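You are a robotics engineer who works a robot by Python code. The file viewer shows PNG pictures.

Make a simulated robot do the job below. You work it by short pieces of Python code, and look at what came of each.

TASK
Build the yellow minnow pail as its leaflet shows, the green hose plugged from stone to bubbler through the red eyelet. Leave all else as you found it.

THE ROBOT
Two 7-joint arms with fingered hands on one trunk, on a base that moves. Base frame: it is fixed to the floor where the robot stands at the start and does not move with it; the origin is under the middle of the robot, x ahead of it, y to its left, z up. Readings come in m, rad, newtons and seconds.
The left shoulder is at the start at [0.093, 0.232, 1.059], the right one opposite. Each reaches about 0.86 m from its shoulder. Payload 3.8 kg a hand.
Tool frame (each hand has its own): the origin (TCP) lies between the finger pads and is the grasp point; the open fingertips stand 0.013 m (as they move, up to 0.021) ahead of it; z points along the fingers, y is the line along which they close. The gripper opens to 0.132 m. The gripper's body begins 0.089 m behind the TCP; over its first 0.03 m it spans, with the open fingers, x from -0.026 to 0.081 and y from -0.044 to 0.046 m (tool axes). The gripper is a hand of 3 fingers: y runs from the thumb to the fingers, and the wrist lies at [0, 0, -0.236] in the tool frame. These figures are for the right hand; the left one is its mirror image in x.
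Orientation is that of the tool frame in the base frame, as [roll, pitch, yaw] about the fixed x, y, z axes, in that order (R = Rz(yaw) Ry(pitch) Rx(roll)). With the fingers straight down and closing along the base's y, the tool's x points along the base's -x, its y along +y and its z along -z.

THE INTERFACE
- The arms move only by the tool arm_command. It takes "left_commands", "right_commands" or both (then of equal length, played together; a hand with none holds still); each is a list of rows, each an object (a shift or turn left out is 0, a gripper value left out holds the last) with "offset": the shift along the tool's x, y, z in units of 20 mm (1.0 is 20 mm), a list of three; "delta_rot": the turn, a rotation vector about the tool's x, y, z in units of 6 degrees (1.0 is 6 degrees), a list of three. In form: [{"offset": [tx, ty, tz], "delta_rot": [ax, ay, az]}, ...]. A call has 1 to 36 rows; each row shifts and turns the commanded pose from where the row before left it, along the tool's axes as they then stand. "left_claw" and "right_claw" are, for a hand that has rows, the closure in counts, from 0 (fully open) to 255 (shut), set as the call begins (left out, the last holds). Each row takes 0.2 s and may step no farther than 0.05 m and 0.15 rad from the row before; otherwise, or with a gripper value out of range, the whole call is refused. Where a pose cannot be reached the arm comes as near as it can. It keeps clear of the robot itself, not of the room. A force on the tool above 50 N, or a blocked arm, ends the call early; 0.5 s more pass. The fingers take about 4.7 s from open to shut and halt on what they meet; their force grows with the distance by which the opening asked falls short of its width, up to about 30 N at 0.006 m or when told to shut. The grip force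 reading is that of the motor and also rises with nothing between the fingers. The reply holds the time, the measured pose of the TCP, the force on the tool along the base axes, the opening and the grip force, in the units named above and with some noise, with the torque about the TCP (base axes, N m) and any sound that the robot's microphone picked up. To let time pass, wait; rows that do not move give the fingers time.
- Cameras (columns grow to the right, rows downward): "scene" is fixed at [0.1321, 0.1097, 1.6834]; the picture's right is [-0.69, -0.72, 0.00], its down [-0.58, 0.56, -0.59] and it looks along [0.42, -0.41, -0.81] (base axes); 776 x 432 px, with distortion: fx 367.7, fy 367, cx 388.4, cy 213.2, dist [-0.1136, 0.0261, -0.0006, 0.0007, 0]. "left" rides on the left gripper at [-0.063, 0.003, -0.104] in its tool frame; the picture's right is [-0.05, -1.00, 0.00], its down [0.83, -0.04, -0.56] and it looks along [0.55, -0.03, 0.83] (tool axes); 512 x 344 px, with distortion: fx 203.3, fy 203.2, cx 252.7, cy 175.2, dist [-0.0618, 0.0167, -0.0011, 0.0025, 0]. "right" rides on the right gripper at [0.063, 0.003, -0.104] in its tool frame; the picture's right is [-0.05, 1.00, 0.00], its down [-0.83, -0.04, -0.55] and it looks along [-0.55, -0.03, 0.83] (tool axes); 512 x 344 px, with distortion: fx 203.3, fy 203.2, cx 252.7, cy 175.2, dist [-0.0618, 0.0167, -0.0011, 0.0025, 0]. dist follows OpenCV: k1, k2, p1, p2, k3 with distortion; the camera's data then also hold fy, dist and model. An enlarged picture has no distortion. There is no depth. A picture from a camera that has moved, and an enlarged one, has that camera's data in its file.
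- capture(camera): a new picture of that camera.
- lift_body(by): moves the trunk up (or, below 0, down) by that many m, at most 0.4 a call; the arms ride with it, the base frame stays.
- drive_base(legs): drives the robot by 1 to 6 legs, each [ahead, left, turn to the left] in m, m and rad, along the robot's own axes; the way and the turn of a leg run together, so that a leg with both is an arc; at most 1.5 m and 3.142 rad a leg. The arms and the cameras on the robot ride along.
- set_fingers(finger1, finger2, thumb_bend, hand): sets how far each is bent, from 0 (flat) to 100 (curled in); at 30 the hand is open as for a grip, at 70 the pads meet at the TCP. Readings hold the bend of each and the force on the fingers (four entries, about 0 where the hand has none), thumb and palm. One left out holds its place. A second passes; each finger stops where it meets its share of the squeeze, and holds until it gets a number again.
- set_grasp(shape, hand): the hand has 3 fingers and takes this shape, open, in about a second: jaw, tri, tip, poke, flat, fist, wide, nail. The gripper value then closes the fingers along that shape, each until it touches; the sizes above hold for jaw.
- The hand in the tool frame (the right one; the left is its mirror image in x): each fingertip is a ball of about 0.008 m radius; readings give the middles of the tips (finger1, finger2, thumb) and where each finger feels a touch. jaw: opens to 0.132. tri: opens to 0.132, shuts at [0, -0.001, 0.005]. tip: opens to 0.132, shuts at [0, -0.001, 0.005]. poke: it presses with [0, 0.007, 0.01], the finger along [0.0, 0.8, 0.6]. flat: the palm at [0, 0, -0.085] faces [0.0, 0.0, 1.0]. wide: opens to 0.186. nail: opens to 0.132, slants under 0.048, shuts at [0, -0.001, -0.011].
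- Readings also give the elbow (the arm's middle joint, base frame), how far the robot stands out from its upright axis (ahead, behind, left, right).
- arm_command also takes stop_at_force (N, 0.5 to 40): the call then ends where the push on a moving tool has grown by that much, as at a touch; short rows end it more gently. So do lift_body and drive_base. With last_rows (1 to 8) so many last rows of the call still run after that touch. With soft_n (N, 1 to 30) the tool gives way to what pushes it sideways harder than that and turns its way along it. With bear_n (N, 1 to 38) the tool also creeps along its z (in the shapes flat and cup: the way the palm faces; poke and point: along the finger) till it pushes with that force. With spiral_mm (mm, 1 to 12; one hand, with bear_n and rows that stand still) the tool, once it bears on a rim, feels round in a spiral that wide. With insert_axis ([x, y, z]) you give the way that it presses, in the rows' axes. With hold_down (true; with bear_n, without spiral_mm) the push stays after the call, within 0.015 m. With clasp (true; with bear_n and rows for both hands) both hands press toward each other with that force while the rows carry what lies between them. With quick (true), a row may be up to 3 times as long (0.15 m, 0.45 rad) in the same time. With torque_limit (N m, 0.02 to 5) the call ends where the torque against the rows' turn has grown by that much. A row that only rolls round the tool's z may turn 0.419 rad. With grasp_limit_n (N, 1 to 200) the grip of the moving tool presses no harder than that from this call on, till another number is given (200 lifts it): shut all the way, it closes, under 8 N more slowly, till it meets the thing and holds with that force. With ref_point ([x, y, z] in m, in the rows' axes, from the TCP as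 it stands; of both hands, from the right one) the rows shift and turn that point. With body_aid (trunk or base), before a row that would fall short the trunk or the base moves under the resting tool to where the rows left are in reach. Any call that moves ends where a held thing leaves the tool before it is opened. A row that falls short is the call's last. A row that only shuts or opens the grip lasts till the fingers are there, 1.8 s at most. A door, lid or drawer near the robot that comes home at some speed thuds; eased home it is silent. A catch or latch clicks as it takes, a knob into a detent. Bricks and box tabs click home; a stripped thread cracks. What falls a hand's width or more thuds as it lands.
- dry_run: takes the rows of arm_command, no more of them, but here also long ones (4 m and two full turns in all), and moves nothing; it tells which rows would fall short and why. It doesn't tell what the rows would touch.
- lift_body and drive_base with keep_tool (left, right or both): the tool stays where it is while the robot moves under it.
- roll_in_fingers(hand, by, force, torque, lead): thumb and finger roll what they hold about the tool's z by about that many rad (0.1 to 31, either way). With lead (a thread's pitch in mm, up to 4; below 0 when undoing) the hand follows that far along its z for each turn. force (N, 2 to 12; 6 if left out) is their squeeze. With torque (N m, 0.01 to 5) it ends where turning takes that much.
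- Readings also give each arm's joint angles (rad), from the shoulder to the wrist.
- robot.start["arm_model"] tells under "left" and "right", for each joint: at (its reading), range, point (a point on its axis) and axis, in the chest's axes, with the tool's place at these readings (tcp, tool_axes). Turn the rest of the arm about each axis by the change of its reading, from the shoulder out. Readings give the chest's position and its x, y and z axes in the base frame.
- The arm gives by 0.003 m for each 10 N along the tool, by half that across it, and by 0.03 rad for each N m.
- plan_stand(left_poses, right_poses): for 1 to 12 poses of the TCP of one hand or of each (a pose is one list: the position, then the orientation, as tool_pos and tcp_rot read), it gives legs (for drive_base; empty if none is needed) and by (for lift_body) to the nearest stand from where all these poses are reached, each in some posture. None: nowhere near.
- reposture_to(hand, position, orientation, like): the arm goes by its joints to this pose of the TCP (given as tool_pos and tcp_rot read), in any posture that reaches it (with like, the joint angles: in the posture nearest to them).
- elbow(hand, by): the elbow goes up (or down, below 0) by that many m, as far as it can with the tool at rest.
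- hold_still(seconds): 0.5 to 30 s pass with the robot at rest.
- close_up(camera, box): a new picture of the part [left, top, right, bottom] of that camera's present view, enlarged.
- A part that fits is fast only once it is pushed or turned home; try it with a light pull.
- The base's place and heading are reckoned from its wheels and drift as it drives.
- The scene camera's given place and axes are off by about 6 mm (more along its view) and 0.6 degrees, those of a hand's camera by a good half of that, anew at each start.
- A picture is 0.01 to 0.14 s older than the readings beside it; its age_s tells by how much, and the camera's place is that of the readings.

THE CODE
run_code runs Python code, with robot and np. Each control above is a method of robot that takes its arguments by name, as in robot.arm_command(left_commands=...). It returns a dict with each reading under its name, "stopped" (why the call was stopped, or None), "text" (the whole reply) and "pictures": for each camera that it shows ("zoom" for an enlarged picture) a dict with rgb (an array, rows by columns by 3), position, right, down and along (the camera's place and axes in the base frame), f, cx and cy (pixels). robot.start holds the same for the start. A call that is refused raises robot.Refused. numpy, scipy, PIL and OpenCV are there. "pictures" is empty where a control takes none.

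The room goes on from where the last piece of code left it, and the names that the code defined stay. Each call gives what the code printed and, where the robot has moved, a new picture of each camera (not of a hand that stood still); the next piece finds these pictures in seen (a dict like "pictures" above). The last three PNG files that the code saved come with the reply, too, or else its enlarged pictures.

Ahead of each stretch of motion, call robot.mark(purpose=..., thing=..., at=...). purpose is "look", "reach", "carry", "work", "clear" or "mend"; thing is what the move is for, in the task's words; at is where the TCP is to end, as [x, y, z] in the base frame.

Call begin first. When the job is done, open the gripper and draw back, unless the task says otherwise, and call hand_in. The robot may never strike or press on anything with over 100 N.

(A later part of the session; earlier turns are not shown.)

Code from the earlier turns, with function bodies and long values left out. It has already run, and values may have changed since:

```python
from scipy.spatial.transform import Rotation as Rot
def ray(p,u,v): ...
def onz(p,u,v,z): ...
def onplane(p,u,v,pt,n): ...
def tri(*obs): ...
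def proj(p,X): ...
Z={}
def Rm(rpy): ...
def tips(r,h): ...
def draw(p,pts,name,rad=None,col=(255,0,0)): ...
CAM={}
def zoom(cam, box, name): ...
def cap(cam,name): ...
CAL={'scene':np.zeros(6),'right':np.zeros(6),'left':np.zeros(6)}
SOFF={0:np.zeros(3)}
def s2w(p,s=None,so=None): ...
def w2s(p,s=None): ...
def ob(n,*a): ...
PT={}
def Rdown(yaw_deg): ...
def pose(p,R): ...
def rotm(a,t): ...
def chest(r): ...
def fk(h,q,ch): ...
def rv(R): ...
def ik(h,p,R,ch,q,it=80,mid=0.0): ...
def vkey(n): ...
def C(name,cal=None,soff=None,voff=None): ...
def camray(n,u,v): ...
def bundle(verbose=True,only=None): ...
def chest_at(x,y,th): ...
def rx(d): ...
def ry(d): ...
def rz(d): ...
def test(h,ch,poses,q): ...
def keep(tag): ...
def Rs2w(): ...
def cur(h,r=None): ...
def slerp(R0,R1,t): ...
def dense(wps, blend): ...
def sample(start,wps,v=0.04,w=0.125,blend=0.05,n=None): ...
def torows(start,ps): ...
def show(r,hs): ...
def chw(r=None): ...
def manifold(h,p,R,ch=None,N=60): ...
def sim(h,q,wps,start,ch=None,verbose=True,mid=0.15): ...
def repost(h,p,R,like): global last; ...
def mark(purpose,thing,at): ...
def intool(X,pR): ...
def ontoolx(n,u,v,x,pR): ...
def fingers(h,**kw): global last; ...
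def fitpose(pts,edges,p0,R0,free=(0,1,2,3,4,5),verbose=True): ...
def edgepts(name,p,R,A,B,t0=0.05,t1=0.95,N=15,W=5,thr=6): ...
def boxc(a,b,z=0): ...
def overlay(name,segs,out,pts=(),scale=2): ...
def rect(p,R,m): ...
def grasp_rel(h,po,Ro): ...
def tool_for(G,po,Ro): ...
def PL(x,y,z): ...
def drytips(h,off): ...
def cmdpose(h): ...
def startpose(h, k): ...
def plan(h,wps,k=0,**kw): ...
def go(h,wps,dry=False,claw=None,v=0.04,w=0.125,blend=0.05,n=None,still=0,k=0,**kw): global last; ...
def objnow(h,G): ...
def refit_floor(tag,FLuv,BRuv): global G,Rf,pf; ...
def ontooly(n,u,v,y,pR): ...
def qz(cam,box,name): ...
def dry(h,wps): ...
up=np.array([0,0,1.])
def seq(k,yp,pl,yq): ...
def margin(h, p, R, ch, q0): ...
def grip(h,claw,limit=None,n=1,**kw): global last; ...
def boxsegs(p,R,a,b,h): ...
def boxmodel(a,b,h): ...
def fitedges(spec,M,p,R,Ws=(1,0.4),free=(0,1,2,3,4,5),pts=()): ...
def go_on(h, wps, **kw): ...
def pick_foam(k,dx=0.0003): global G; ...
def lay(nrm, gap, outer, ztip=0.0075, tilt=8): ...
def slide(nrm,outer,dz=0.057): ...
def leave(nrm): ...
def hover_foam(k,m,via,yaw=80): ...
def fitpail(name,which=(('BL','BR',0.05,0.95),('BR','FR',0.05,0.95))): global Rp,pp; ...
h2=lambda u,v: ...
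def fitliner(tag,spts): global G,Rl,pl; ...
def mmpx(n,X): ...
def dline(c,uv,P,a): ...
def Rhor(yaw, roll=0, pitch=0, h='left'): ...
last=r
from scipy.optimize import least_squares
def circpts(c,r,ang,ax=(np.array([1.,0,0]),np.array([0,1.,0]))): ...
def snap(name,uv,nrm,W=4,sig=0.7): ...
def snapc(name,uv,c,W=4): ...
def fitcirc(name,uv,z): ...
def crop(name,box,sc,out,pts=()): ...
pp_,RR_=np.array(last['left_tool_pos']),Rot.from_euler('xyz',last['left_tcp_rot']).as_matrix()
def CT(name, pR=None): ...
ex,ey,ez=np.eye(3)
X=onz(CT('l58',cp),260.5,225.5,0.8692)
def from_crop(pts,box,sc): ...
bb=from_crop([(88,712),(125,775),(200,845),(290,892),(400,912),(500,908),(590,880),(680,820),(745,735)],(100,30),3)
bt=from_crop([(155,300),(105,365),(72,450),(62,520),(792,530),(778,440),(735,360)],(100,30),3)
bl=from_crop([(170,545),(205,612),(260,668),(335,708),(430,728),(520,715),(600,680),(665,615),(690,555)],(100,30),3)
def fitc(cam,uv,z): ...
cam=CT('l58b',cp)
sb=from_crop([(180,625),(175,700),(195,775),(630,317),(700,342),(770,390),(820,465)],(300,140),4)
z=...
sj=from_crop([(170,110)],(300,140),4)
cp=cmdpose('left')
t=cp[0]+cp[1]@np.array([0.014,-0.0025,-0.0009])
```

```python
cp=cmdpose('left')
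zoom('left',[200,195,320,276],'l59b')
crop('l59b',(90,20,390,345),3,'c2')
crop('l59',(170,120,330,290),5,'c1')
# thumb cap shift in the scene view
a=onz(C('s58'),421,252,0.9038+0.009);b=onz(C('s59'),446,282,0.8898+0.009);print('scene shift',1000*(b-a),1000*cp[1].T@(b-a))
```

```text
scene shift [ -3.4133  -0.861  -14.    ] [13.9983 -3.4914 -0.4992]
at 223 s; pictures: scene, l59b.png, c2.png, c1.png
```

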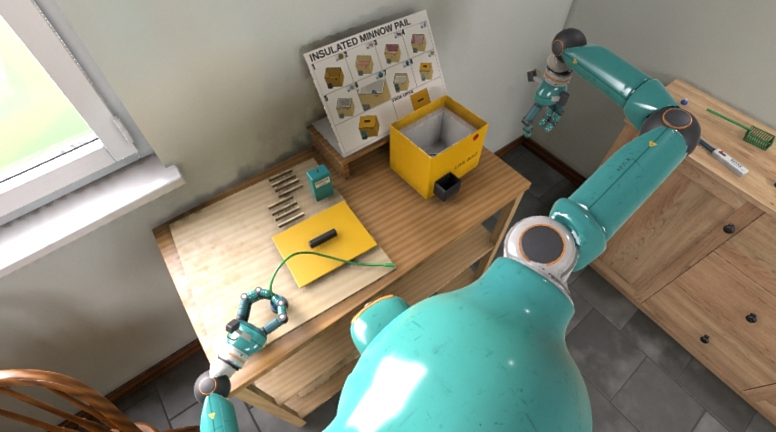

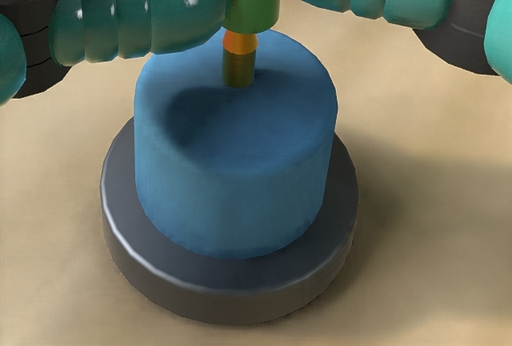

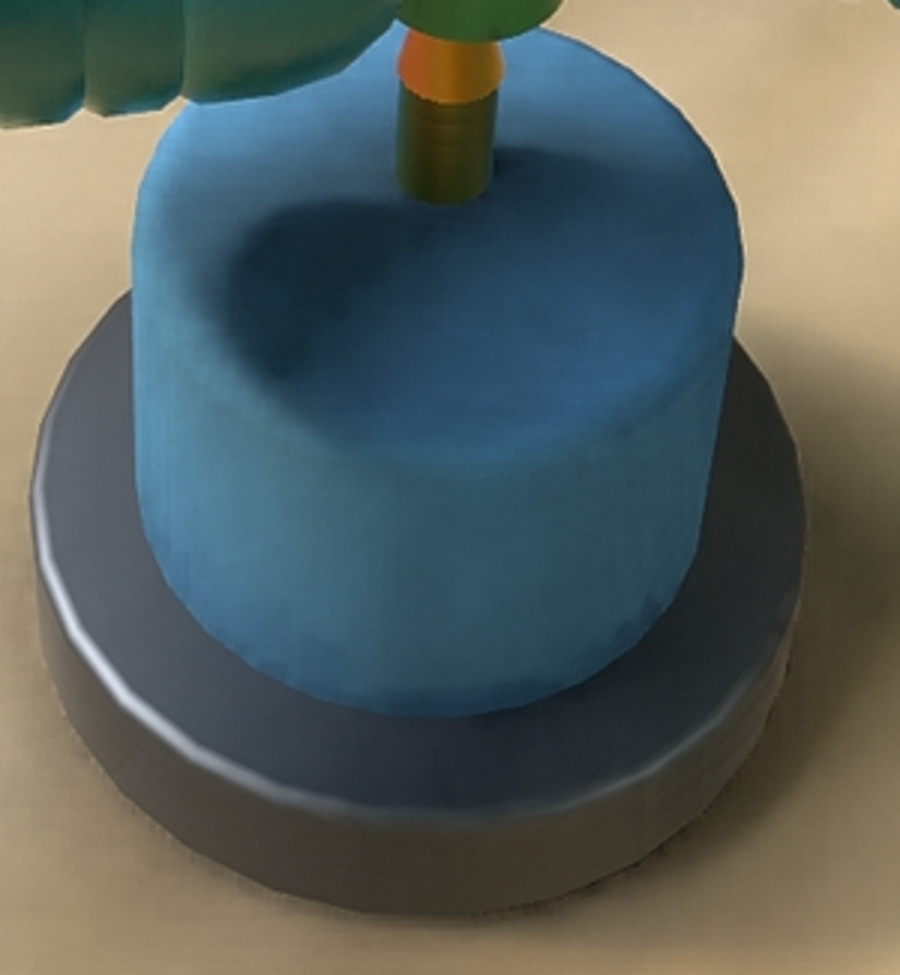

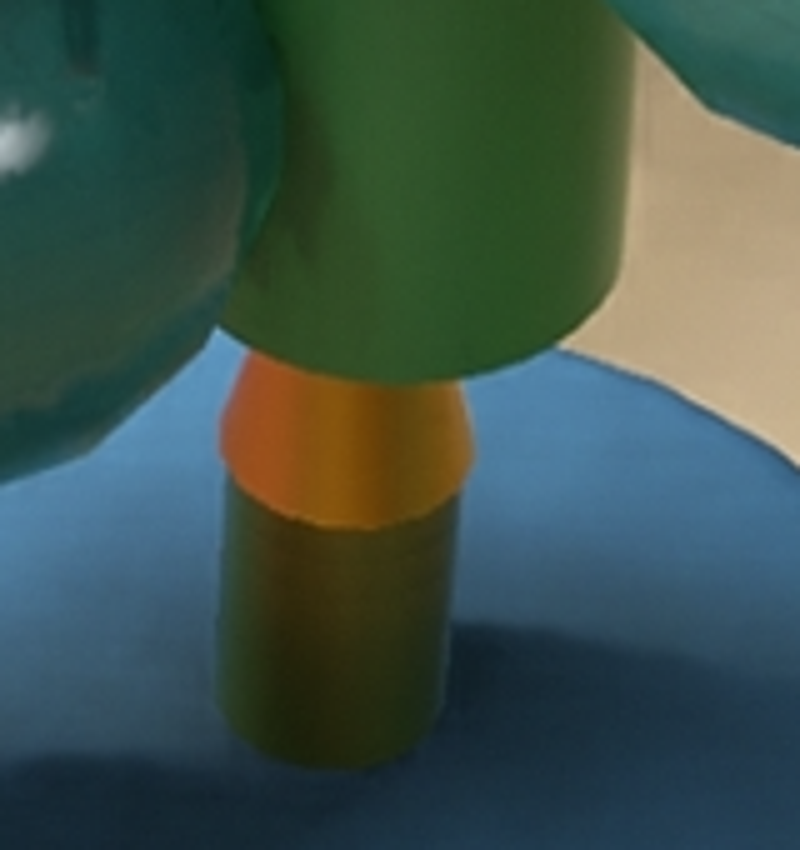

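```python
def onx(cam,u,v,x): return onplane(cam,u,v,ex*x,ex)
def fitx(cam,uv,x,r=None):
    X=np.array([onx(cam,u,v,x)[1:] for u,v in uv])
    if r is None:
        s=least_squares(lambda a:1000*(np.linalg.norm(X-a[:2],axis=1)-a[2]),np.r_[X.mean(0)+[0,0.004],0.01])
    else:
        s=least_squares(lambda a:1000*(np.linalg.norm(X-a[:2],axis=1)-r),X.mean(0)+[0,0.004])
    return np.round(1000*s.x,2),np.round(s.fun,2)
ct=from_crop([(220,328),(280,362),(340,380),(410,384),(490,372),(560,342),(605,305),(622,270)],(170,120),5)
for x in (0.0175,0.0185,0.0195): print('cuff',x,fitx(CT('l59'),ct,x,0.0048))
bb2=from_crop([(62,705),(110,782),(185,850),(275,891),(380,913),(480,912),(580,890),(665,845),(735,778)],(90,20),3)
for x in (0.0615,0.0625,0.0635): print('base',x,fitx(CT('l59b'),bb2,x))
print('before',fitx(CT('l58b'),bb,0.0763))
nb=from_crop([(347,445),(332,690)],(170,120),5)
for x in (0.0195,0.0205,0.0215): print(x,1000*onx(CT('l59'),*nb[0],x+0.004),1000*onx(CT('l59'),*nb[1],x+0.0115))
print('before',1000*onx(CT('l58'),260.5,225.5,0.0346),1000*onx(CT('l58'),259,250,0.0386),1000*onx(CT('l58'),256,294,0.0461))
```

```text
cuff 0.0175 (array([-2.55, -7.27]), array([-0.01,  0.03,  0.06, -0.01, -0.06, -0.05,  0.04,  0.04]))
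cuff 0.0185 (array([-2.66, -6.16]), array([ 0.01,  0.04,  0.05, -0.02, -0.07, -0.06,  0.05,  0.07]))
cuff 0.0195 (array([-2.77, -5.04]), array([ 0.04,  0.04,  0.05, -0.04, -0.09, -0.06,  0.06,  0.09]))
base 0.0615 (array([-2.06, -7.05, 22.09]), array([-0.11,  0.04,  0.19,  0.01, -0.09, -0.11,  0.02,  0.03,  0.03]))
base 0.0625 (array([-2.11, -6.28, 22.27]), array([-0.11,  0.04,  0.19,  0.01, -0.09, -0.11,  0.02,  0.03,  0.03]))
base 0.0635 (array([-2.16, -5.51, 22.45]), array([-0.11,  0.04,  0.19,  0.01, -0.09, -0.11,  0.02,  0.03,  0.03]))
before (array([-4.63, -7.19, 22.21]), array([-0.12,  0.06,  0.09,  0.1 , -0.1 , -0.04, -0.03, -0.01,  0.05]))
0.0195 [23.5    -2.0266 -7.27  ] [31.     -2.1325 -6.8589]
0.0205 [24.5    -2.1    -6.1653] [32.     -2.2011 -5.8388]
0.0215 [25.5    -2.1735 -5.0605] [33.     -2.2698 -4.8187]
before [34.6    -5.0447 -7.3336] [38.6    -5.1473 -7.2021] [46.1    -5.301  -6.9986]
at 223 s; pictures: none, as the robot has not moved
```

```python
rows=[{'offset':[0.06,0.025,0]}]+[{'offset':[0.075,0,0]}]*8
r=robot.arm_command(left_commands=rows,stop_at_force=5);last=r;show(r,['left'])
print(cmdpose('left')[0])
zoom('left',[216,165,302,223],'l60')
```

```text
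t 225.6 stopped: stopped in row 9 (left hand): the force on the tool changed by as much as was asked; the commanded pose now lies on the row's line, as far along as the tool got
left p [0.5594 0.0617 0.8812] F [0.9, 0.6, 2.4] T [0.0, -0.02, -0.01] gap 0.0029 grip 5.2 bend [74.0, 74.0, 88.0] ff [1.0, 2.3, 0.1, 0.1, 4.1, 0.0] 
  tips [[-0.0125, 0.0075, -0.0106], [0.0109, 0.0093, -0.0104], [0.0001, -0.0103, -0.0126]] q [0.211, 0.485, -0.194, 1.787, -1.19, 0.852, -3.005] elbow [0.1783, 0.3661, 0.8737]
  > left_touch: [[-0.0097, 0.0017, -0.0094], [0.0106, 0.0027, -0.0082], [-0.0001, -0.0051, -0.0088]]
  > left joints allow a turn about the tool's z of: [0.0, -6.283]
  > stops so far: 1
  > stopped in row 9 (left hand): the force on the tool changed by as much as was asked; the commanded pose now lies on the row's line, as far along as the tool got
[0.5609 0.0615 0.8815]
at 226 s; pictures: scene, left, l60.png
```

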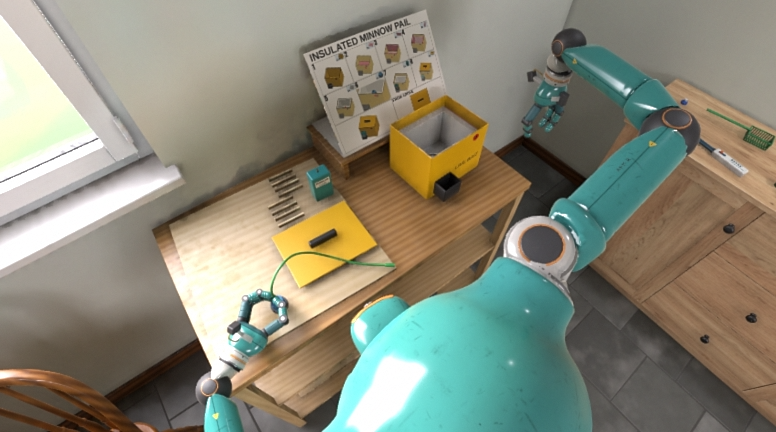

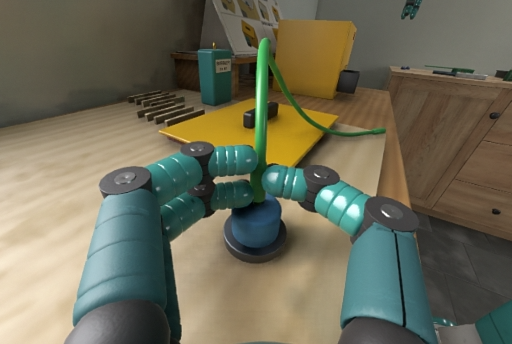

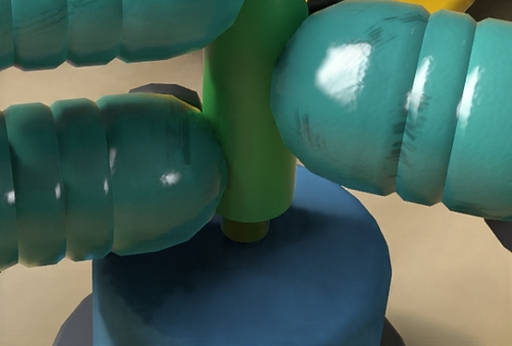

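```python
rows=[{'offset':[0.05,0,0]}]*6
r=robot.arm_command(left_commands=rows,stop_at_force=12);last=r;show(r,['left'])
print(cmdpose('left')[0])
zoom('left',[216,160,302,218],'l61')
```

```text
t 227.3 stopped: None
left p [0.5615 0.061  0.8781] F [-1.4, 0.0, 5.8] T [0.03, 0.03, 0.01] gap 0.0025 grip 11.1 bend [74.0, 74.0, 89.0] ff [3.9, 3.4, 0.0, 0.0, 8.7, 0.0] 
  tips [[-0.0125, 0.0075, -0.0106], [0.0121, 0.0073, -0.0116], [0.0001, -0.0103, -0.0126]] q [0.208, 0.45, -0.168, 1.773, -1.216, 0.887, -3.007] elbow [0.1751, 0.3565, 0.8745]
  > left_touch: [[-0.0074, 0.0025, -0.0054], [0.0118, 0.0034, -0.0087], [0.001, -0.005, -0.0078]]
  > left joints allow a turn about the tool's z of: [0.0, -6.283]
  > stops so far: 1
[0.5613 0.0617 0.8759]
at 227 s; pictures: scene, left, l61.png
```

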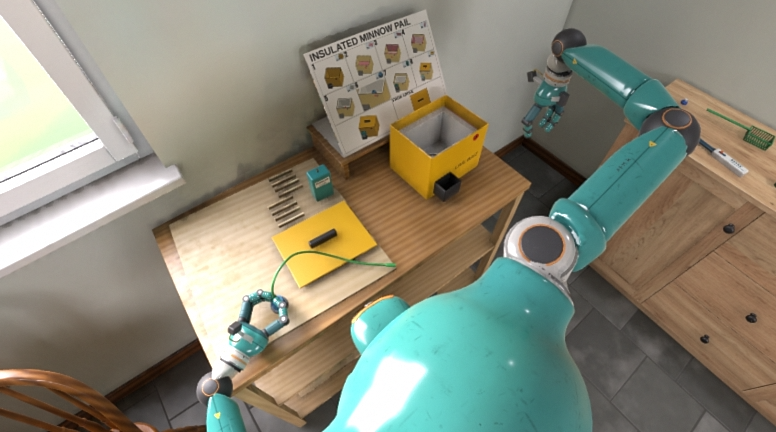

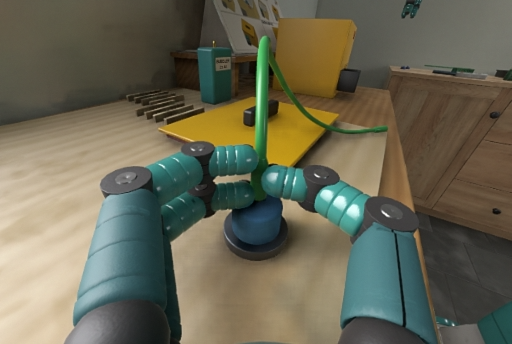

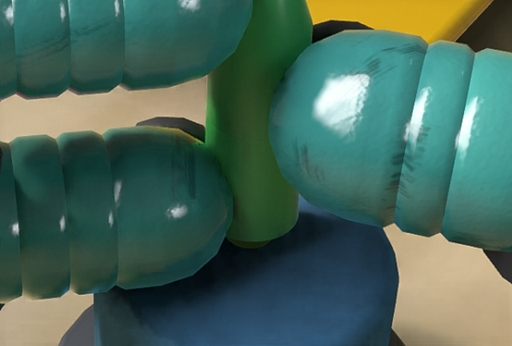

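```python
rows=[{'offset':[0.05,0,0]}]*3+[{'offset':[0,0,0]}]*2
r=robot.arm_command(left_commands=rows,stop_at_force=10,left_claw=255,grasp_limit_n=20);last=r;show(r,['left'])
print(cmdpose('left')[0])
zoom('left',[216,160,302,218],'l62')
```

```text
t 228.4 stopped: None
left p [0.5595 0.0612 0.8761] F [-0.7, 1.4, 10.2] T [0.09, 0.02, 0.01] gap 0.0009 grip 20.1 bend [74.0, 75.0, 89.0] ff [6.9, 12.7, 0.0, 0.1, 16.5, 0.1] 
  tips [[-0.0124, 0.0077, -0.0099], [0.0121, 0.0073, -0.0116], [0.0001, -0.0103, -0.0126]] q [0.204, 0.417, -0.141, 1.766, -1.244, 0.92, -3.005] elbow [0.1743, 0.3482, 0.8678]
  > left_mean force: [-0.26, 1.28, 10.82]
  > left_touch: [[-0.0083, 0.0029, -0.0041], [0.0139, 0.0034, -0.0087], [0.0015, -0.0052, -0.0077]]
  > right_mean force: [-0.55, -0.58, 0.11]
  > left joints allow a turn about the tool's z of: [0.0, -6.283]
  > heard: snap
  > stops so far: 1
[0.5612 0.0616 0.8729]
at 228 s; pictures: scene, l62.png
```

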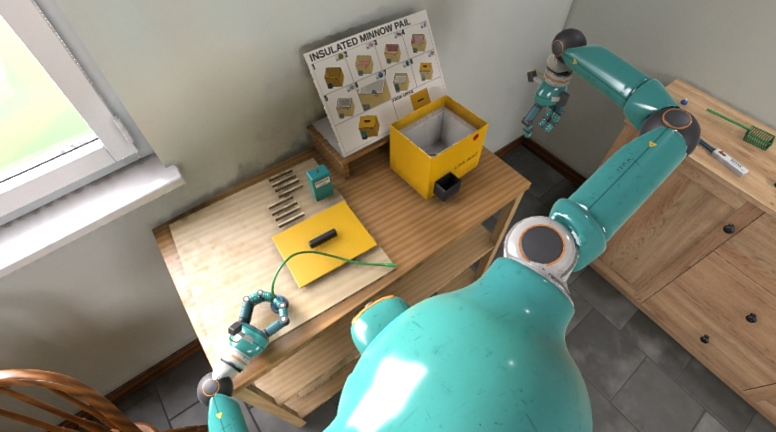

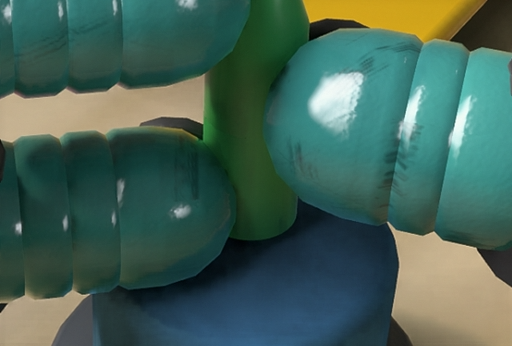

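```python
rows=[{'offset':[-0.15,0,0]}]*4
r=robot.arm_command(left_commands=rows,grasp_limit_n=10);last=r;show(r,['left'])
print(cmdpose('left')[0])
cap('left','L63');zoom('left',[200,165,320,266],'l63');zoom('left',[245,30,405,150],'l63h');zoom('scene',[255,230,415,320],'s63')
```

```text
t 229.6 stopped: None
left p [0.5619 0.0616 0.8845] F [0.2, -0.7, -1.2] T [0.03, -0.01, -0.02] gap 0.0007 grip 7.3 bend [74.0, 74.0, 88.0] ff [3.3, 4.8, 0.1, 0.1, 8.5, 0.0] 
  tips [[-0.0124, 0.0077, -0.0099], [0.0118, 0.0077, -0.0101], [0.0001, -0.0103, -0.0126]] q [0.206, 0.433, -0.14, 1.794, -1.255, 0.908, -2.967] elbow [0.1747, 0.3546, 0.8683]
  > left_touch: [[-0.0077, 0.0027, -0.0062], [0.0116, 0.0033, -0.0088], [0.0011, -0.0052, -0.0066]]
  > left joints allow a turn about the tool's z of: [0.0, -6.283]
  > stops so far: 1
[0.5609 0.0617 0.8848]
at 230 s; pictures: scene, left, l63.png, l63h.png, s63.png
```

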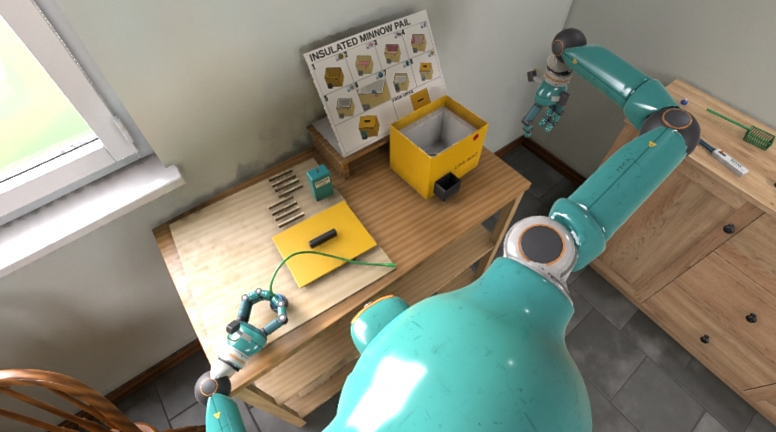

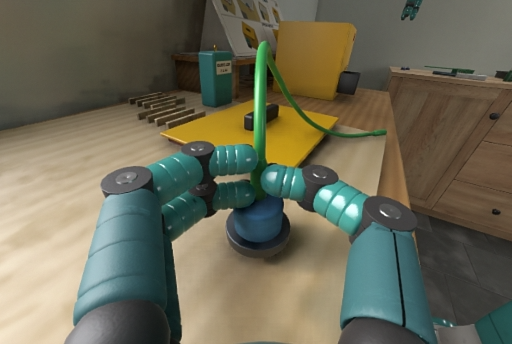

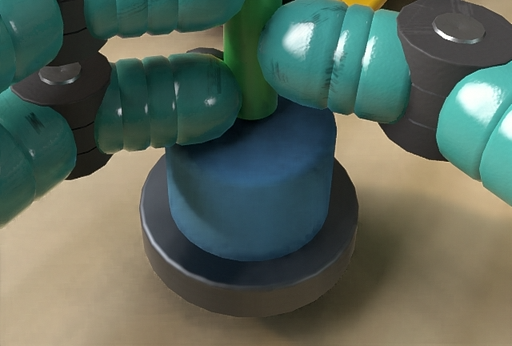

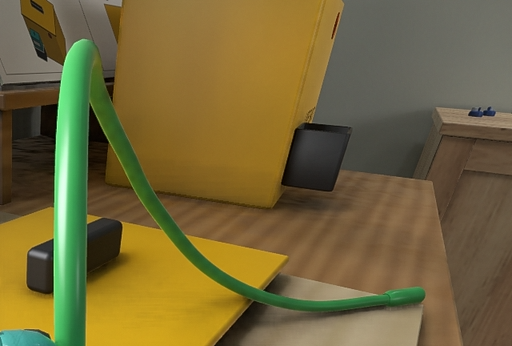

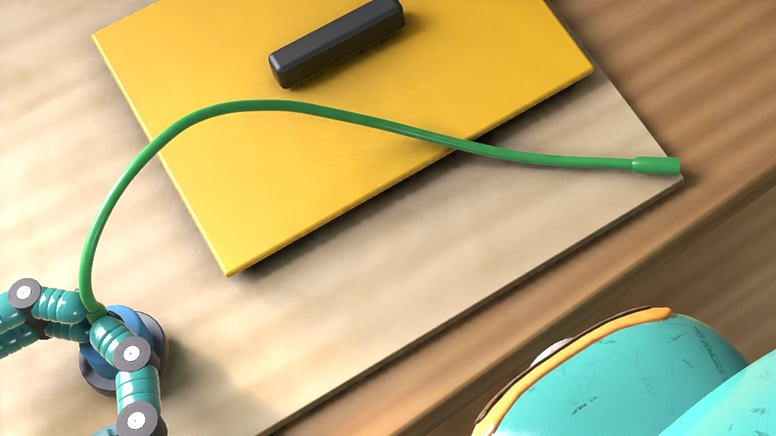

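```python
from scipy.interpolate import splprep,splev
def poly(pts,n=400):
    pts=np.array(pts,float);tck,u=splprep(pts.T,s=0,k=min(3,len(pts)-1));return np.array(splev(np.linspace(0,1,n),tck)).T
sP=[(95,310),(86,285),(88,255),(100,220),(125,178),(160,141),(200,115),(240,106),(280,105),(330,113),(400,129),(470,147),(520,157),(570,161),(633,164),(680,166)]
lP=[(70,340),(70,250),(71,160),(74,90),(82,52),(92,70),(103,110),(130,168),(165,220),(205,266),(255,294),(310,305),(350,304),(387,299),(422,294)]
sc=poly(sP,60);lc=poly(lP,600)
cs,cl=C('s63'),C('l63h')
O2=cl['position'];D2=np.array([ray(cl,*x)[1] for x in lc])
# monotone matching by dynamic programming
cost=np.zeros((len(sc),len(lc)));XX=np.zeros((len(sc),len(lc),3))
for i,x in enumerate(sc):
    o,d=ray(cs,*x);n=np.cross(d,D2);nn=np.linalg.norm(n,axis=1)
    cost[i]=np.abs(n@(O2-o))/nn
    t=np.einsum('ij,ij->i',np.cross(O2-o,D2),n)/nn**2;XX[i]=o+np.outer(t,d)
acc=cost.copy()**2;bk=np.zeros(cost.shape,int)
for i in range(1,len(sc)):
    for j in range(len(lc)):
        lo=max(0,j-45);k=lo+np.argmin(acc[i-1,lo:j+1]);acc[i,j]+=acc[i-1,k];bk[i,j]=k
j=np.argmin(acc[-1]);H3=[]
for i in range(len(sc)-1,-1,-1): H3.append((XX[i,j],cost[i,j]));j=bk[i,j]
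H3=H3[::-1];Hs=np.array([h[0] for h in H3]);sl=np.r_[0,np.cumsum(np.linalg.norm(np.diff(Hs,axis=0),axis=1))]
for i in range(0,60,2): print(i,Hs[i],round(sl[-1]-sl[i],3),round(1000*H3[i][1],1))
print(Hs[-1])
```

```text
0 [0.554  0.0669 0.8988] 0.406 2.5
2 [0.5583 0.0643 0.9144] 0.389 0.0
4 [0.5614 0.058  0.9275] 0.374 0.0
6 [0.5646 0.0498 0.9365] 0.362 0.0
8 [0.568  0.0406 0.9426] 0.35 0.0
10 [0.5721 0.0305 0.9452] 0.339 1.0
12 [0.5764 0.0196 0.9452] 0.327 1.4
14 [0.5797 0.0083 0.9447] 0.315 0.6
16 [ 0.5816 -0.0034  0.9441] 0.303 0.0
18 [ 0.5836 -0.0156  0.941 ] 0.29 0.1
20 [ 0.5849 -0.028   0.9347] 0.276 0.0
22 [ 0.585  -0.0403  0.9253] 0.261 0.1
24 [ 0.5832 -0.0521  0.9161] 0.246 0.2
26 [ 0.5799 -0.0632  0.9069] 0.231 0.2
28 [ 0.5752 -0.0735  0.8975] 0.216 0.1
30 [ 0.5697 -0.0833  0.8878] 0.201 0.2
32 [ 0.5637 -0.0929  0.8781] 0.187 0.2
34 [ 0.5572 -0.1025  0.869 ] 0.172 0.2
36 [ 0.5498 -0.1118  0.8607] 0.157 0.0
38 [ 0.5415 -0.1207  0.8536] 0.143 0.0
40 [ 0.5324 -0.1292  0.8478] 0.129 0.2
42 [ 0.5229 -0.1377  0.8429] 0.116 0.0
44 [ 0.513  -0.1463  0.8391] 0.102 0.2
46 [ 0.5031 -0.1551  0.8362] 0.089 0.1
48 [ 0.4935 -0.1645  0.834 ] 0.075 0.1
50 [ 0.4842 -0.1743  0.8323] 0.061 0.1
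52 [ 0.4745 -0.1839  0.8316] 0.048 0.1
54 [ 0.4646 -0.1933  0.8315] 0.034 0.1
56 [ 0.4546 -0.2025  0.8317] 0.02 0.0
58 [ 0.4446 -0.2117  0.8321] 0.007 0.1
[ 0.4397 -0.2165  0.8319]
at 230 s; pictures: none, as the robot has not moved
```

```python
from scipy.optimize import minimize
def rod(p0,d0,L,lg,init,pins=(),dirs=(),N=40,sdf=None,tipw=0.0,it=1500):
    # clamped at p0,d0; pins: (s,point); dirs: (s,dir); energy in units of w*m^2
    h=L/N;EI=lg**3
    X0=np.array(init,float);s0=np.r_[0,np.cumsum(np.linalg.norm(np.diff(X0,axis=0),axis=1))]
    Xi=np.array([np.interp(np.linspace(0,s0[-1],N+1),s0,X0[:,k]) for k in range(3)]).T
    T0=np.diff(Xi,axis=0);T0/=np.linalg.norm(T0,axis=1)[:,None]
    m=np.full(N,h);m[-1]=h/2;m[-2]+=tipw
    def f(a):
        A=a.reshape(N,3);n=np.linalg.norm(A,axis=1)[:,None];T=A/n;X=p0+np.cumsum(T*h,axis=0)
        dT=np.diff(np.vstack([d0,T]),axis=0);k=np.ones(N);k[0]=2
        E=0.5*EI/h*(k[:,None]*dT**2).sum()+m@X[:,2]
        gT=EI/h*(k[:,None]*dT);gT[:-1]-=EI/h*dT[1:]
        gX=np.zeros((N,3));gX[:,2]=m
        for s,P in pins:
            i=min(N-1,int(round(s/h))-1);e=X[i]-P;E+=0.5*300*e@e;gX[i]+=300*e
        for s,D in dirs:
            i=min(N-1,int(round(s/h))-1);e=T[i]-D;E+=0.5*0.2*e@e;gT[i]+=0.2*e
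        if sdf:
            d=sdf(X)-0.003;g=np.stack([(sdf(X+e*1e-5)-sdf(X-e*1e-5))/2e-5 for e in np.eye(3)],1);d=np.minimum(d,0)
            E+=0.5*200*(d**2).sum();gX+=200*d[:,None]*g
        gT+=h*np.cumsum(gX[::-1],axis=0)[::-1]
        gA=(gT-T*(gT*T).sum(1)[:,None])/n
        return E*100,gA.ravel()*100
    s=minimize(f,T0.ravel(),jac=True,method='L-BFGS-B',options=dict(maxiter=it,ftol=1e-14,gtol=1e-7))
    A=s.x.reshape(N,3);T=A/np.linalg.norm(A,axis=1)[:,None]
    return np.vstack([p0,p0+np.cumsum(T*h,axis=0)])
p0=np.array([0.556,0.067,0.894]);ini=np.vstack([p0,Hs[1:]]);Lh=np.linalg.norm(np.diff(ini,axis=0),axis=1).sum();print('length from cuff top',Lh)
dB=Hs[-1]-Hs[52];dB/=np.linalg.norm(dB)
for lg in (0.06,0.08,0.1,0.12,0.15,0.2):
    X=rod(p0,up,Lh,lg,ini,pins=[(Lh,Hs[-1])],dirs=[(Lh,dB)],sdf=lambda X:X[:,2]-0.828)
    Xd=poly(X,400);e=np.array([np.linalg.norm(Xd-h_,axis=1).min() for h_ in Hs])
    print(lg,round(1000*np.sqrt((e**2).mean()),1),X[np.argmax(X[:,2])],X[20],X[28])
cap('right','R63')
```

```text
length from cuff top 0.40981584618880895
0.06 36.4 [0.5744 0.0458 0.918 ] [ 0.5873 -0.0763  0.8322] [ 0.5347 -0.1386  0.831 ]
0.08 23.2 [0.5774 0.0304 0.9289] [ 0.5863 -0.0797  0.8494] [ 0.5349 -0.139   0.8309]
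0.1 8.5 [0.5763 0.0147 0.9407] [ 0.5794 -0.085   0.877 ] [ 0.5346 -0.1396  0.8378]
0.12 13.1 [ 0.571  -0.0001  0.9541] [ 0.5672 -0.0884  0.9083] [ 0.5304 -0.141   0.8582]
0.15 30.7 [ 0.5594 -0.0043  0.9665] [ 0.5491 -0.0878  0.9344] [ 0.5199 -0.1414  0.8803]
0.2 44.9 [ 0.5468 -0.0198  0.9745] [ 0.5327 -0.0852  0.9512] [ 0.5074 -0.1417  0.8979]
at 230 s; pictures: R63.png
```

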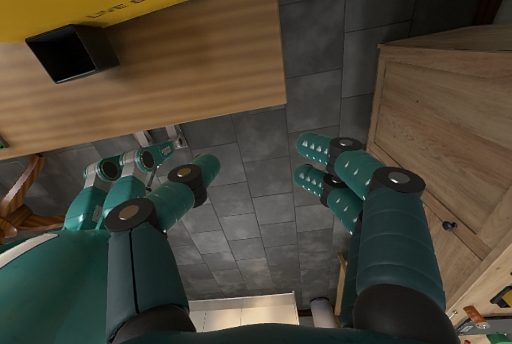

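```python
for nm,(u,v,x) in dict(tj1=(127,212,0.0105),tj1o=(104,220,0.0105),tj2=(183,172,0.0095),fj1=(399,176,0.0225),fj1o=(425,181,0.0225),fj2=(346,142,0.0215)).items():
    print(nm,1000*onx(CT('R63'),u,v,x))
print(PL(0,0,0),PL(-0.086,-0.0612,-0.022),PL(-0.11,0.06,-0.035),PT['bubnip'])
# left regrip path
cp=cmdpose('left');st0=cp[0]+cp[1]@np.array([0,-0.003,-0.0062]);st0[2]=0.854
print(st0)
q=np.array(last['left_joint angles'])
for psi in (57,):
    wps=[(cp[0]-0.04*cp[1][:,2]+0.01*up,cp[1]),
         (st0+np.array([-0.03,0.06,0.10]),Rhor(-30,0,55)),
         (st0+np.array([0,0.02,0.13]),Rdown(25)),
         (st0+np.array([0,0,0.10]),Rdown(psi)),(st0,Rdown(psi))]
    sim('left',q,wps,cp,chw());go('left',wps,dry=True)
```

```text
tj1 [ 10.5    -54.7032 -47.8218]
tj1o [ 10.5    -62.3076 -52.1246]
tj2 [  9.5    -39.8945 -17.0719]
fj1 [ 22.5     51.1769 -47.4815]
fj1o [ 22.5     58.2202 -51.1991]
fj2 [ 21.5     44.1457 -15.3597]
[ 0.6149 -0.5587  0.9945] [ 0.5246 -0.6135  0.9725] [ 0.5096 -0.4908  0.9595] [ 0.7617 -0.2279  0.9384]
[0.5558 0.0663 0.854 ]
   [0.546 0.099 0.895] [ 0.15  0.46 -0.04  1.84 -1.22  0.99 -2.95] 0.0 elbow [0.16 0.37 0.87]
   [0.526 0.126 0.954] [ 0.72  0.87 -0.39  2.49 -2.26  1.68 -0.88] 0.0 elbow [0.33 0.44 1.  ]
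   [0.556 0.086 0.984] [ 1.5   0.85 -0.98  1.88 -1.58  1.78  0.19] 0.0 elbow [0.46 0.36 1.16]
   [0.556 0.066 0.954] [ 1.64  0.86 -1.25  1.86 -1.54  1.56  0.77] 0.0 elbow [0.46 0.35 1.19]
   [0.556 0.066 0.854] [ 1.52  0.8  -1.39  1.81 -1.7   1.39  0.77] 0.0 elbow [0.46 0.34 1.15]
26 rows every row is in reach
left fingertips at the last pose, as now bent (base frame): [[0.552, 0.086, 0.864], [0.539, 0.066, 0.864], [0.562, 0.066, 0.866]]
at 230 s; pictures: scene
```

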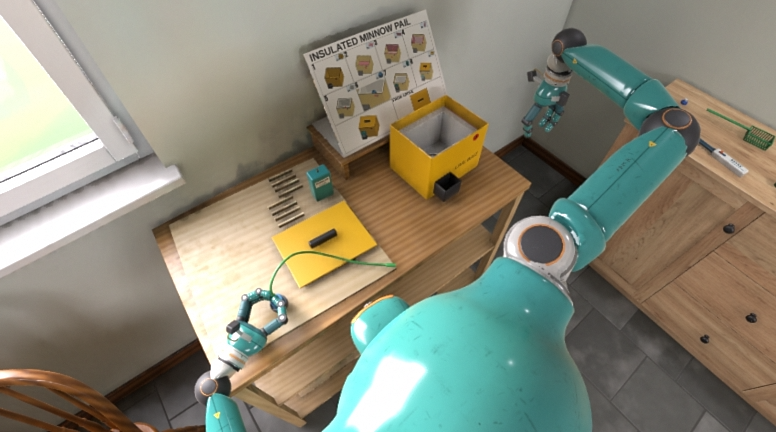

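```python
rows=[{'offset':[0.15,0,0]}]*2+[{'offset':[0.08,0,0]}]*2
r=robot.arm_command(left_commands=rows,stop_at_force=2);last=r;show(r,['left'])
print(cmdpose('left')[0])
zoom('left',[200,165,320,266],'l64')
```

```text
t 231.2 stopped: stopped in row 4 (left hand): the force on the tool changed by as much as was asked; the commanded pose now lies on the row's line, as far along as the tool got
left p [0.5599 0.0623 0.876 ] F [-1.3, -0.8, 0.7] T [0.01, -0.02, -0.02] gap 0.0003 grip 10.7 bend [74.0, 74.0, 88.0] ff [3.4, 5.6, 0.1, 0.0, 10.1, 0.1] 
  tips [[-0.0124, 0.0077, -0.0099], [0.0118, 0.0077, -0.0101], [0.0001, -0.0103, -0.0126]] q [0.204, 0.422, -0.141, 1.773, -1.248, 0.916, -2.993] elbow [0.1755, 0.3514, 0.8674]
  > left_touch: [[-0.008, 0.002, -0.0049], [0.0134, 0.0027, -0.0085], [0.002, -0.0051, -0.0067]]
  > left joints allow a turn about the tool's z of: [0.0, -6.283]
  > stops so far: 1
  > stopped in row 4 (left hand): the force on the tool changed by as much as was asked; the commanded pose now lies on the row's line, as far along as the tool got
[0.5609 0.0617 0.8768]
at 231 s; pictures: scene, left, l64.png
```

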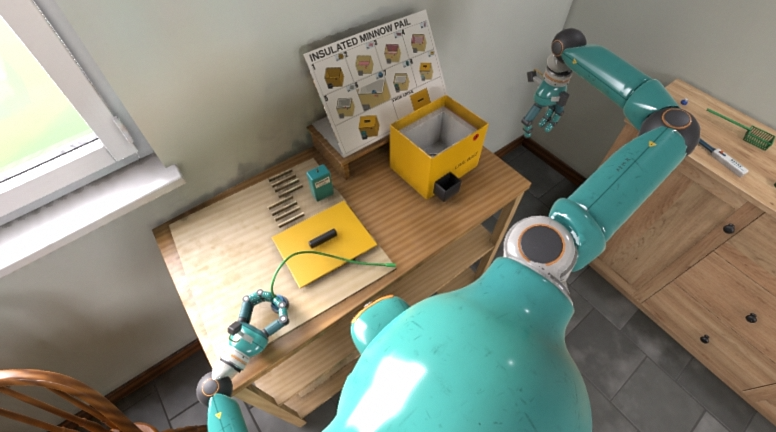

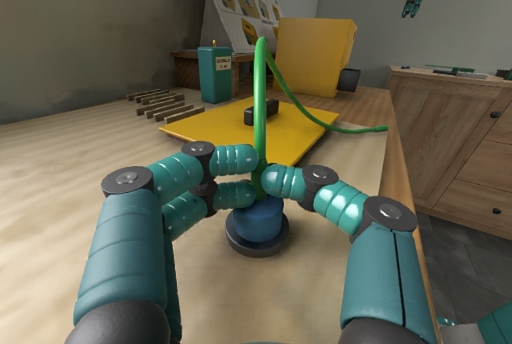

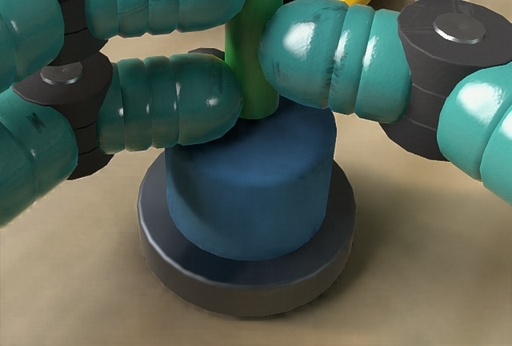

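```python
mark('clear','green hose',cmdpose('left')[0])
r=robot.set_grasp(shape='jaw',hand='left');last=r;show(r,['left'])
cap('left','L65');zoom('left',[200,150,320,266],'l65');zoom('scene',[235,273,315,318],'s65')
```

```text
t 232.1 stopped: None
left p [0.5602 0.0626 0.8758] F [-0.6, -0.3, 0.5] T [-0.02, -0.01, 0.0] gap 0.1244 grip 0.0 bend [32.0, 33.0, 32.0] ff [0.0, 0.0, 0.0, 0.0, 0.0, 0.1] 
  tips [[-0.0116, 0.0707, 0.0061], [0.0118, 0.0691, 0.0069], [-0.0005, -0.0724, 0.0051]] q [0.204, 0.422, -0.141, 1.772, -1.248, 0.916, -2.993] elbow [0.1755, 0.3514, 0.8674]
  > stops so far: 1
at 232 s; pictures: scene, left, L65.png, l65.png, s65.png
```

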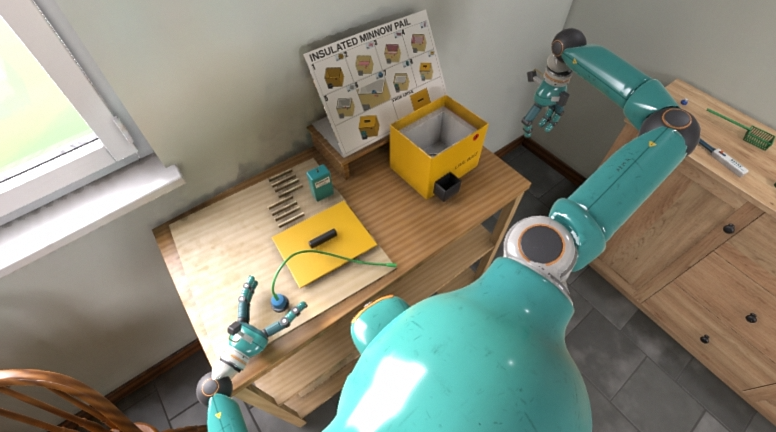

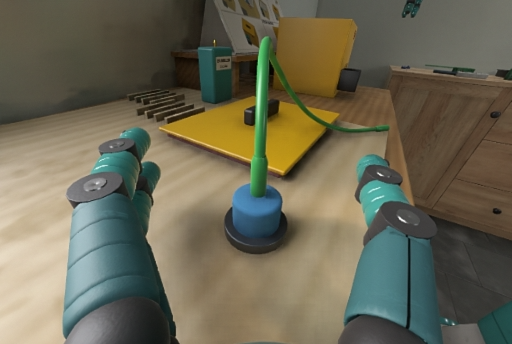

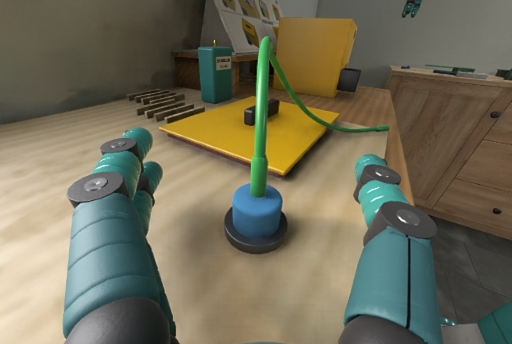

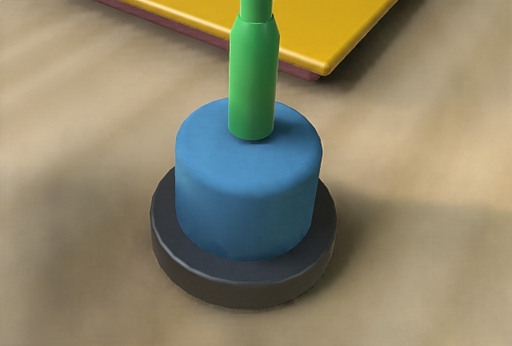

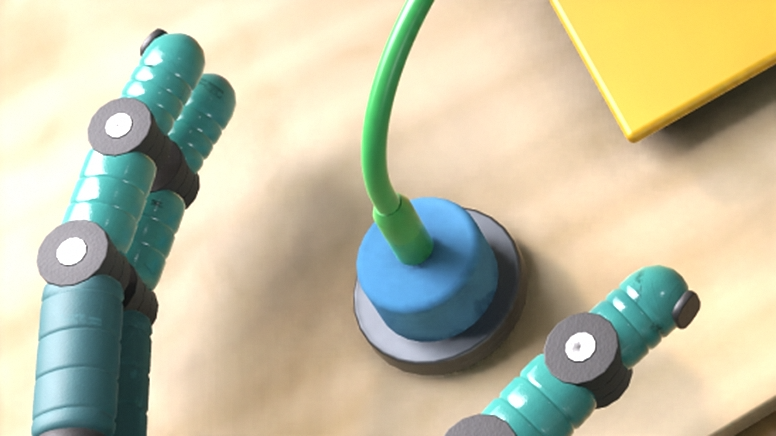

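```python
def handsph(h,gap):
    # spheres (x,y,z,r) in the tool frame, jaw shape
    g=[0.0,0.016,0.047,0.132]
    j1=np.array([np.interp(gap,g,[0.044,0.047,0.053,0.060]),np.interp(gap,g,[-0.043,-0.045,-0.047,-0.048])])
    j2=np.array([np.interp(gap,g,[0.025,0.031,0.042,0.068]),np.interp(gap,g,[-0.011,-0.013,-0.016,-0.017])])
    tp=np.array([gap/2+0.008,0.005]);j0=np.array([0.036,-0.095]);d=(tp-j2)/np.linalg.norm(tp-j2)
    nl=tp+0.006*d+0.007*np.array([d[1],-d[0]])
    S=[]
    for x,sg in ((0.012,1),(-0.012,1),(0,-1)):
        for a,b,r in ((j0,j1,0.0105),(j1,j2,0.0095),(j2,tp,0.0085)):
            for t in np.linspace(0,1,6): P=a+(b-a)*t;S.append((x,sg*P[0],P[1],r))
        S.append((x,sg*nl[0],nl[1],0.003))
    c=-1 if h=='left' else 1
    for z in np.arange(-0.095,-0.14,-0.014):
        for x in (-0.018,0,0.018):
            for y in np.linspace(-0.036,0.036,5): S.append((x,y,z,0.011))
    for z in (-0.11,-0.125):
        for y in (-0.015,0,0.015): S.append((-c*0.032,y,z,0.011))
    for x,z in ((0.04,-0.125),(0.058,-0.118),(0.070,-0.108),(0.074,-0.122)):
        for y in (-0.008,0.012): S.append((c*x,y,z,0.012))
    for z in np.arange(-0.16,-0.25,-0.02): S.append((0,0,z,0.035))
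    return np.array(S)
def handw(h,gap,p,R):
    S=handsph(h,gap);return np.c_[p+S[:,:3]@R.T,S[:,3]]
def clr(S,P,r=0): return (np.linalg.norm(S[:,None,:3]-P[None,:,:3],axis=2)-S[:,3:4]-(P[None,:,3] if P.shape[1]>3 else r)).min()
sb=[(353,300),(358,330),(380,354),(420,366),(470,355),(505,325),(523,280),(515,240),(480,212)]
print(fitc(C('s65'),sb,0.8348))
cp=cmdpose('left');print(onz(CT('l65',cp),251,125,0.8592))
stc=np.array([0.5562,0.0664,0.854])
HP=poly(np.vstack([[stc[0],stc[1],0.857],[stc[0],stc[1],0.885],Hs[2:40]-np.outer(np.linspace(1,0,38),[0,0,0.008])]),120)
psi=60
wps=[(cp[0]-0.012*cp[1][:,2]+0.02*up,Rhor(-68,0,8)),
     (stc+np.array([0.0,0.04,0.085]),Rhor(-45,0,62)),
     (stc+np.array([0,0.025,0.112]),Rdown(10)),
     (stc+np.array([0,0.004,0.085]),Rdown(psi-8)),(stc+0.04*up,Rdown(psi))]
sim('left',q,wps,cp,chw());ps=go('left',wps,dry=True,blend=0.03)
print([round(1000*clr(handw('left',max(0.06,0.132-0.0056*i),*x),HP,0.003)) for i,x in enumerate(ps)])
for dz in (0.04,0.02,0.01,0): print(dz,1000*clr(handw('left',0.06,stc+dz*up,Rdown(psi)),HP,0.003))
```

```text
(array([0.5583, 0.0639, 0.0222]), array([-0.05,  0.27, -0.05, -0.27,  0.06,  0.07,  0.04,  0.07, -0.14]))
[0.5582 0.062  0.8592]
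   [0.557 0.073 0.898] [ 0.23  0.57 -0.17  1.92 -1.39  0.86 -2.72] 0.0 elbow [0.19 0.39 0.89]
   [0.556 0.106 0.939] [ 0.9   0.94 -0.55  2.25 -2.03  1.53 -1.15] 0.0 elbow [0.36 0.44 1.04]
   [0.556 0.091 0.966] [ 1.49  0.88 -1.03  1.89 -1.6   1.72 -0.08] 0.0 elbow [0.45 0.37 1.16]
   [0.556 0.07  0.939] [ 1.63  0.87 -1.29  1.86 -1.55  1.52  0.68] 0.0 elbow [0.46 0.35 1.19]
   [0.556 0.066 0.894] [ 1.58  0.83 -1.36  1.84 -1.62  1.44  0.83] 0.0 elbow [0.46 0.35 1.17]
26 rows every row is in reach
left fingertips at the last pose, as now bent (base frame): [[0.494, 0.117, 0.888], [0.484, 0.095, 0.888], [0.616, 0.035, 0.889]]
[54, 54, 52, 48, 44, 40, 37, 34, 31, 29, 26, 23, 20, 18, 16, 14, 13, 11, 8, 5, 5, 4, 4, 9, 14, 18]
0.04 18.475712950173808
0.02 14.19540259376025
0.01 7.1817235507359465
0 -1.8567596886874442
at 232 s; pictures: scene
```

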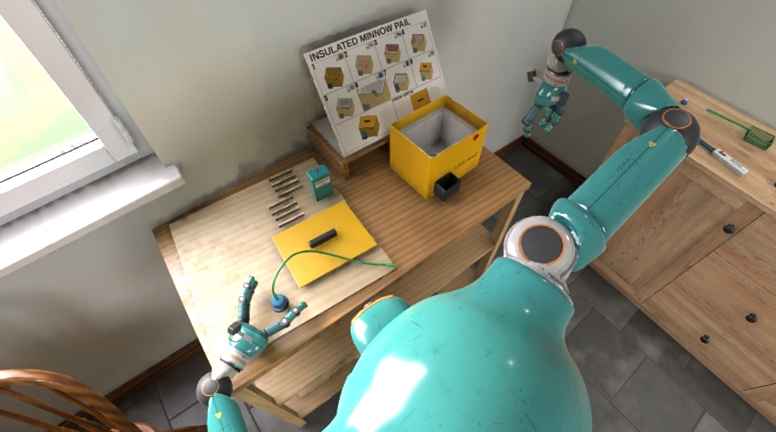

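```python
stc=np.array([0.558,0.063,0.854]);HP=HP+np.outer(np.linspace(1,0,120),[0.0018,-0.0034,0])
wps=[(cp[0]-0.012*cp[1][:,2]+0.02*up,Rhor(-68,0,8)),
     (stc+np.array([0.0,0.04,0.09]),Rhor(-45,0,62)),
     (stc+np.array([0,0.025,0.118]),Rdown(10)),
     (stc+np.array([0,0.006,0.098]),Rdown(psi-6)),(stc+0.025*up,Rdown(psi))]
ps=go('left',wps,dry=True,blend=0.03)
print([round(1000*clr(handw('left',max(0.056,0.132-0.0056*i),*x),HP,0.003)) for i,x in enumerate(ps)])
mark('reach','air stone',stc)
r=go('left',wps,blend=0.03,claw=147,grasp_limit_n=200)
cap('left','L66');zoom('left',[200,110,320,226],'l66')
```

```text
27 rows every row is in reach
left fingertips at the last pose, as now bent (base frame): [[0.496, 0.114, 0.873], [0.486, 0.092, 0.873], [0.618, 0.032, 0.874]]
[55, 56, 53, 49, 45, 41, 38, 35, 32, 30, 28, 26, 23, 21, 19, 19, 18, 17, 15, 13, 12, 11, 11, 9, 11, 18, 15]
t 238.0 stopped: None
left p [0.557  0.0644 0.878 ] F [0.2, 0.1, 0.3] T [0.04, -0.01, 0.02] gap 0.0557 grip 0.0 bend [54.0, 53.0, 53.0] ff [0.0, 0.1, 0.0, 0.1, 0.1, 0.1] 
  tips [[-0.0128, 0.0347, 0.0052], [0.0125, 0.0357, 0.005], [-0.0002, -0.0372, 0.0038]] q [1.367, 0.749, -1.119, 1.82, -1.789, 1.621, 0.798] elbow [0.4486, 0.3478, 1.105]
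  > left joints allow a turn about the tool's z of: [3.84, -2.269]
  > stops so far: 1
  err mm [-1.0185  1.3531 -1.    ] deg [-0.1036  0.1648  0.2245] track [-1.0185  1.3531 -1.    ]
at 238 s; pictures: scene, left, L66.png, l66.png
```

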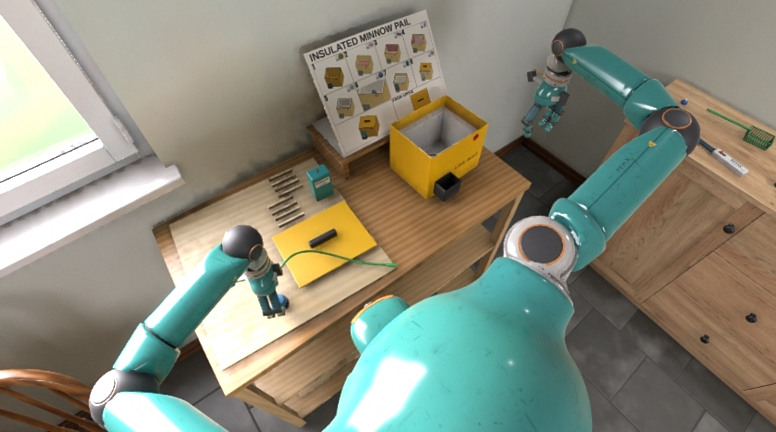

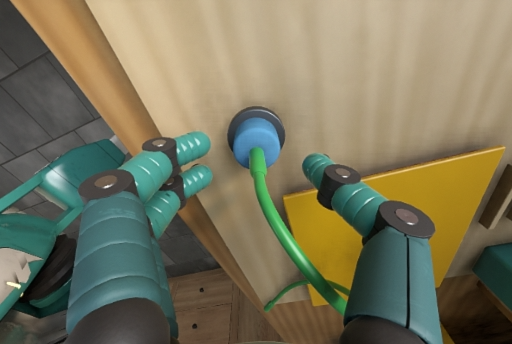

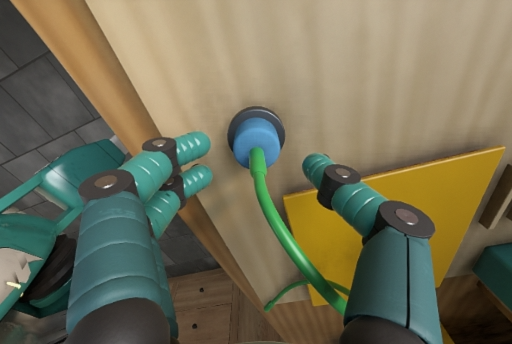

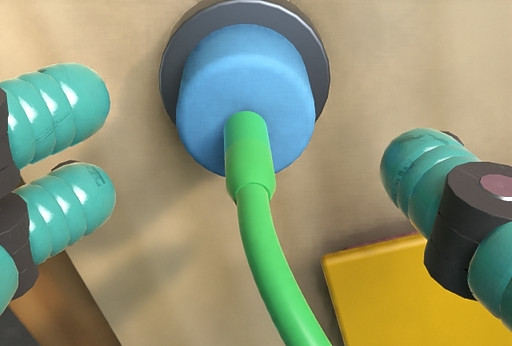

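```python
zoom('left',[206,100,306,180],'l66b')
cam=CT('l66b');zt=0.878-0.8348
c0=onz(CT('l66'),245,82,zt);print(c0)
ang=np.r_[np.arange(60,135,10),np.arange(228,305,10)]
uv=np.array([proj(cam,X) for X in circpts(c0,0.022,ang)]);uv2=snapc('l66b',uv,proj(cam,c0),5)
for z in (zt-0.001,zt,zt+0.001): print(z,fitc(cam,uv2,z))
crop('l66b',(130,10,380,260),3,'c1',uv2)
```

```text
[-0.0001 -0.0016  0.0432]
0.042200000000000015 (array([-0.0001, -0.0014,  0.0219]), array([ 0.06,  0.21,  0.23, -0.42, -0.49,  0.17,  0.22,  0.1 , -0.27,
        0.15,  0.04, -0.02,  0.07,  0.15,  0.06, -0.26]))
0.043200000000000016 (array([ 0.0004, -0.0014,  0.0221]), array([ 0.06,  0.21,  0.23, -0.43, -0.49,  0.17,  0.22,  0.1 , -0.27,
        0.16,  0.04, -0.02,  0.07,  0.15,  0.06, -0.26]))
0.04420000000000002 (array([ 0.0008, -0.0015,  0.0222]), array([ 0.06,  0.21,  0.23, -0.43, -0.49,  0.17,  0.22,  0.11, -0.27,
        0.16,  0.04, -0.02,  0.07,  0.15,  0.06, -0.26]))
at 238 s; pictures: l66b.png, c1.png
```

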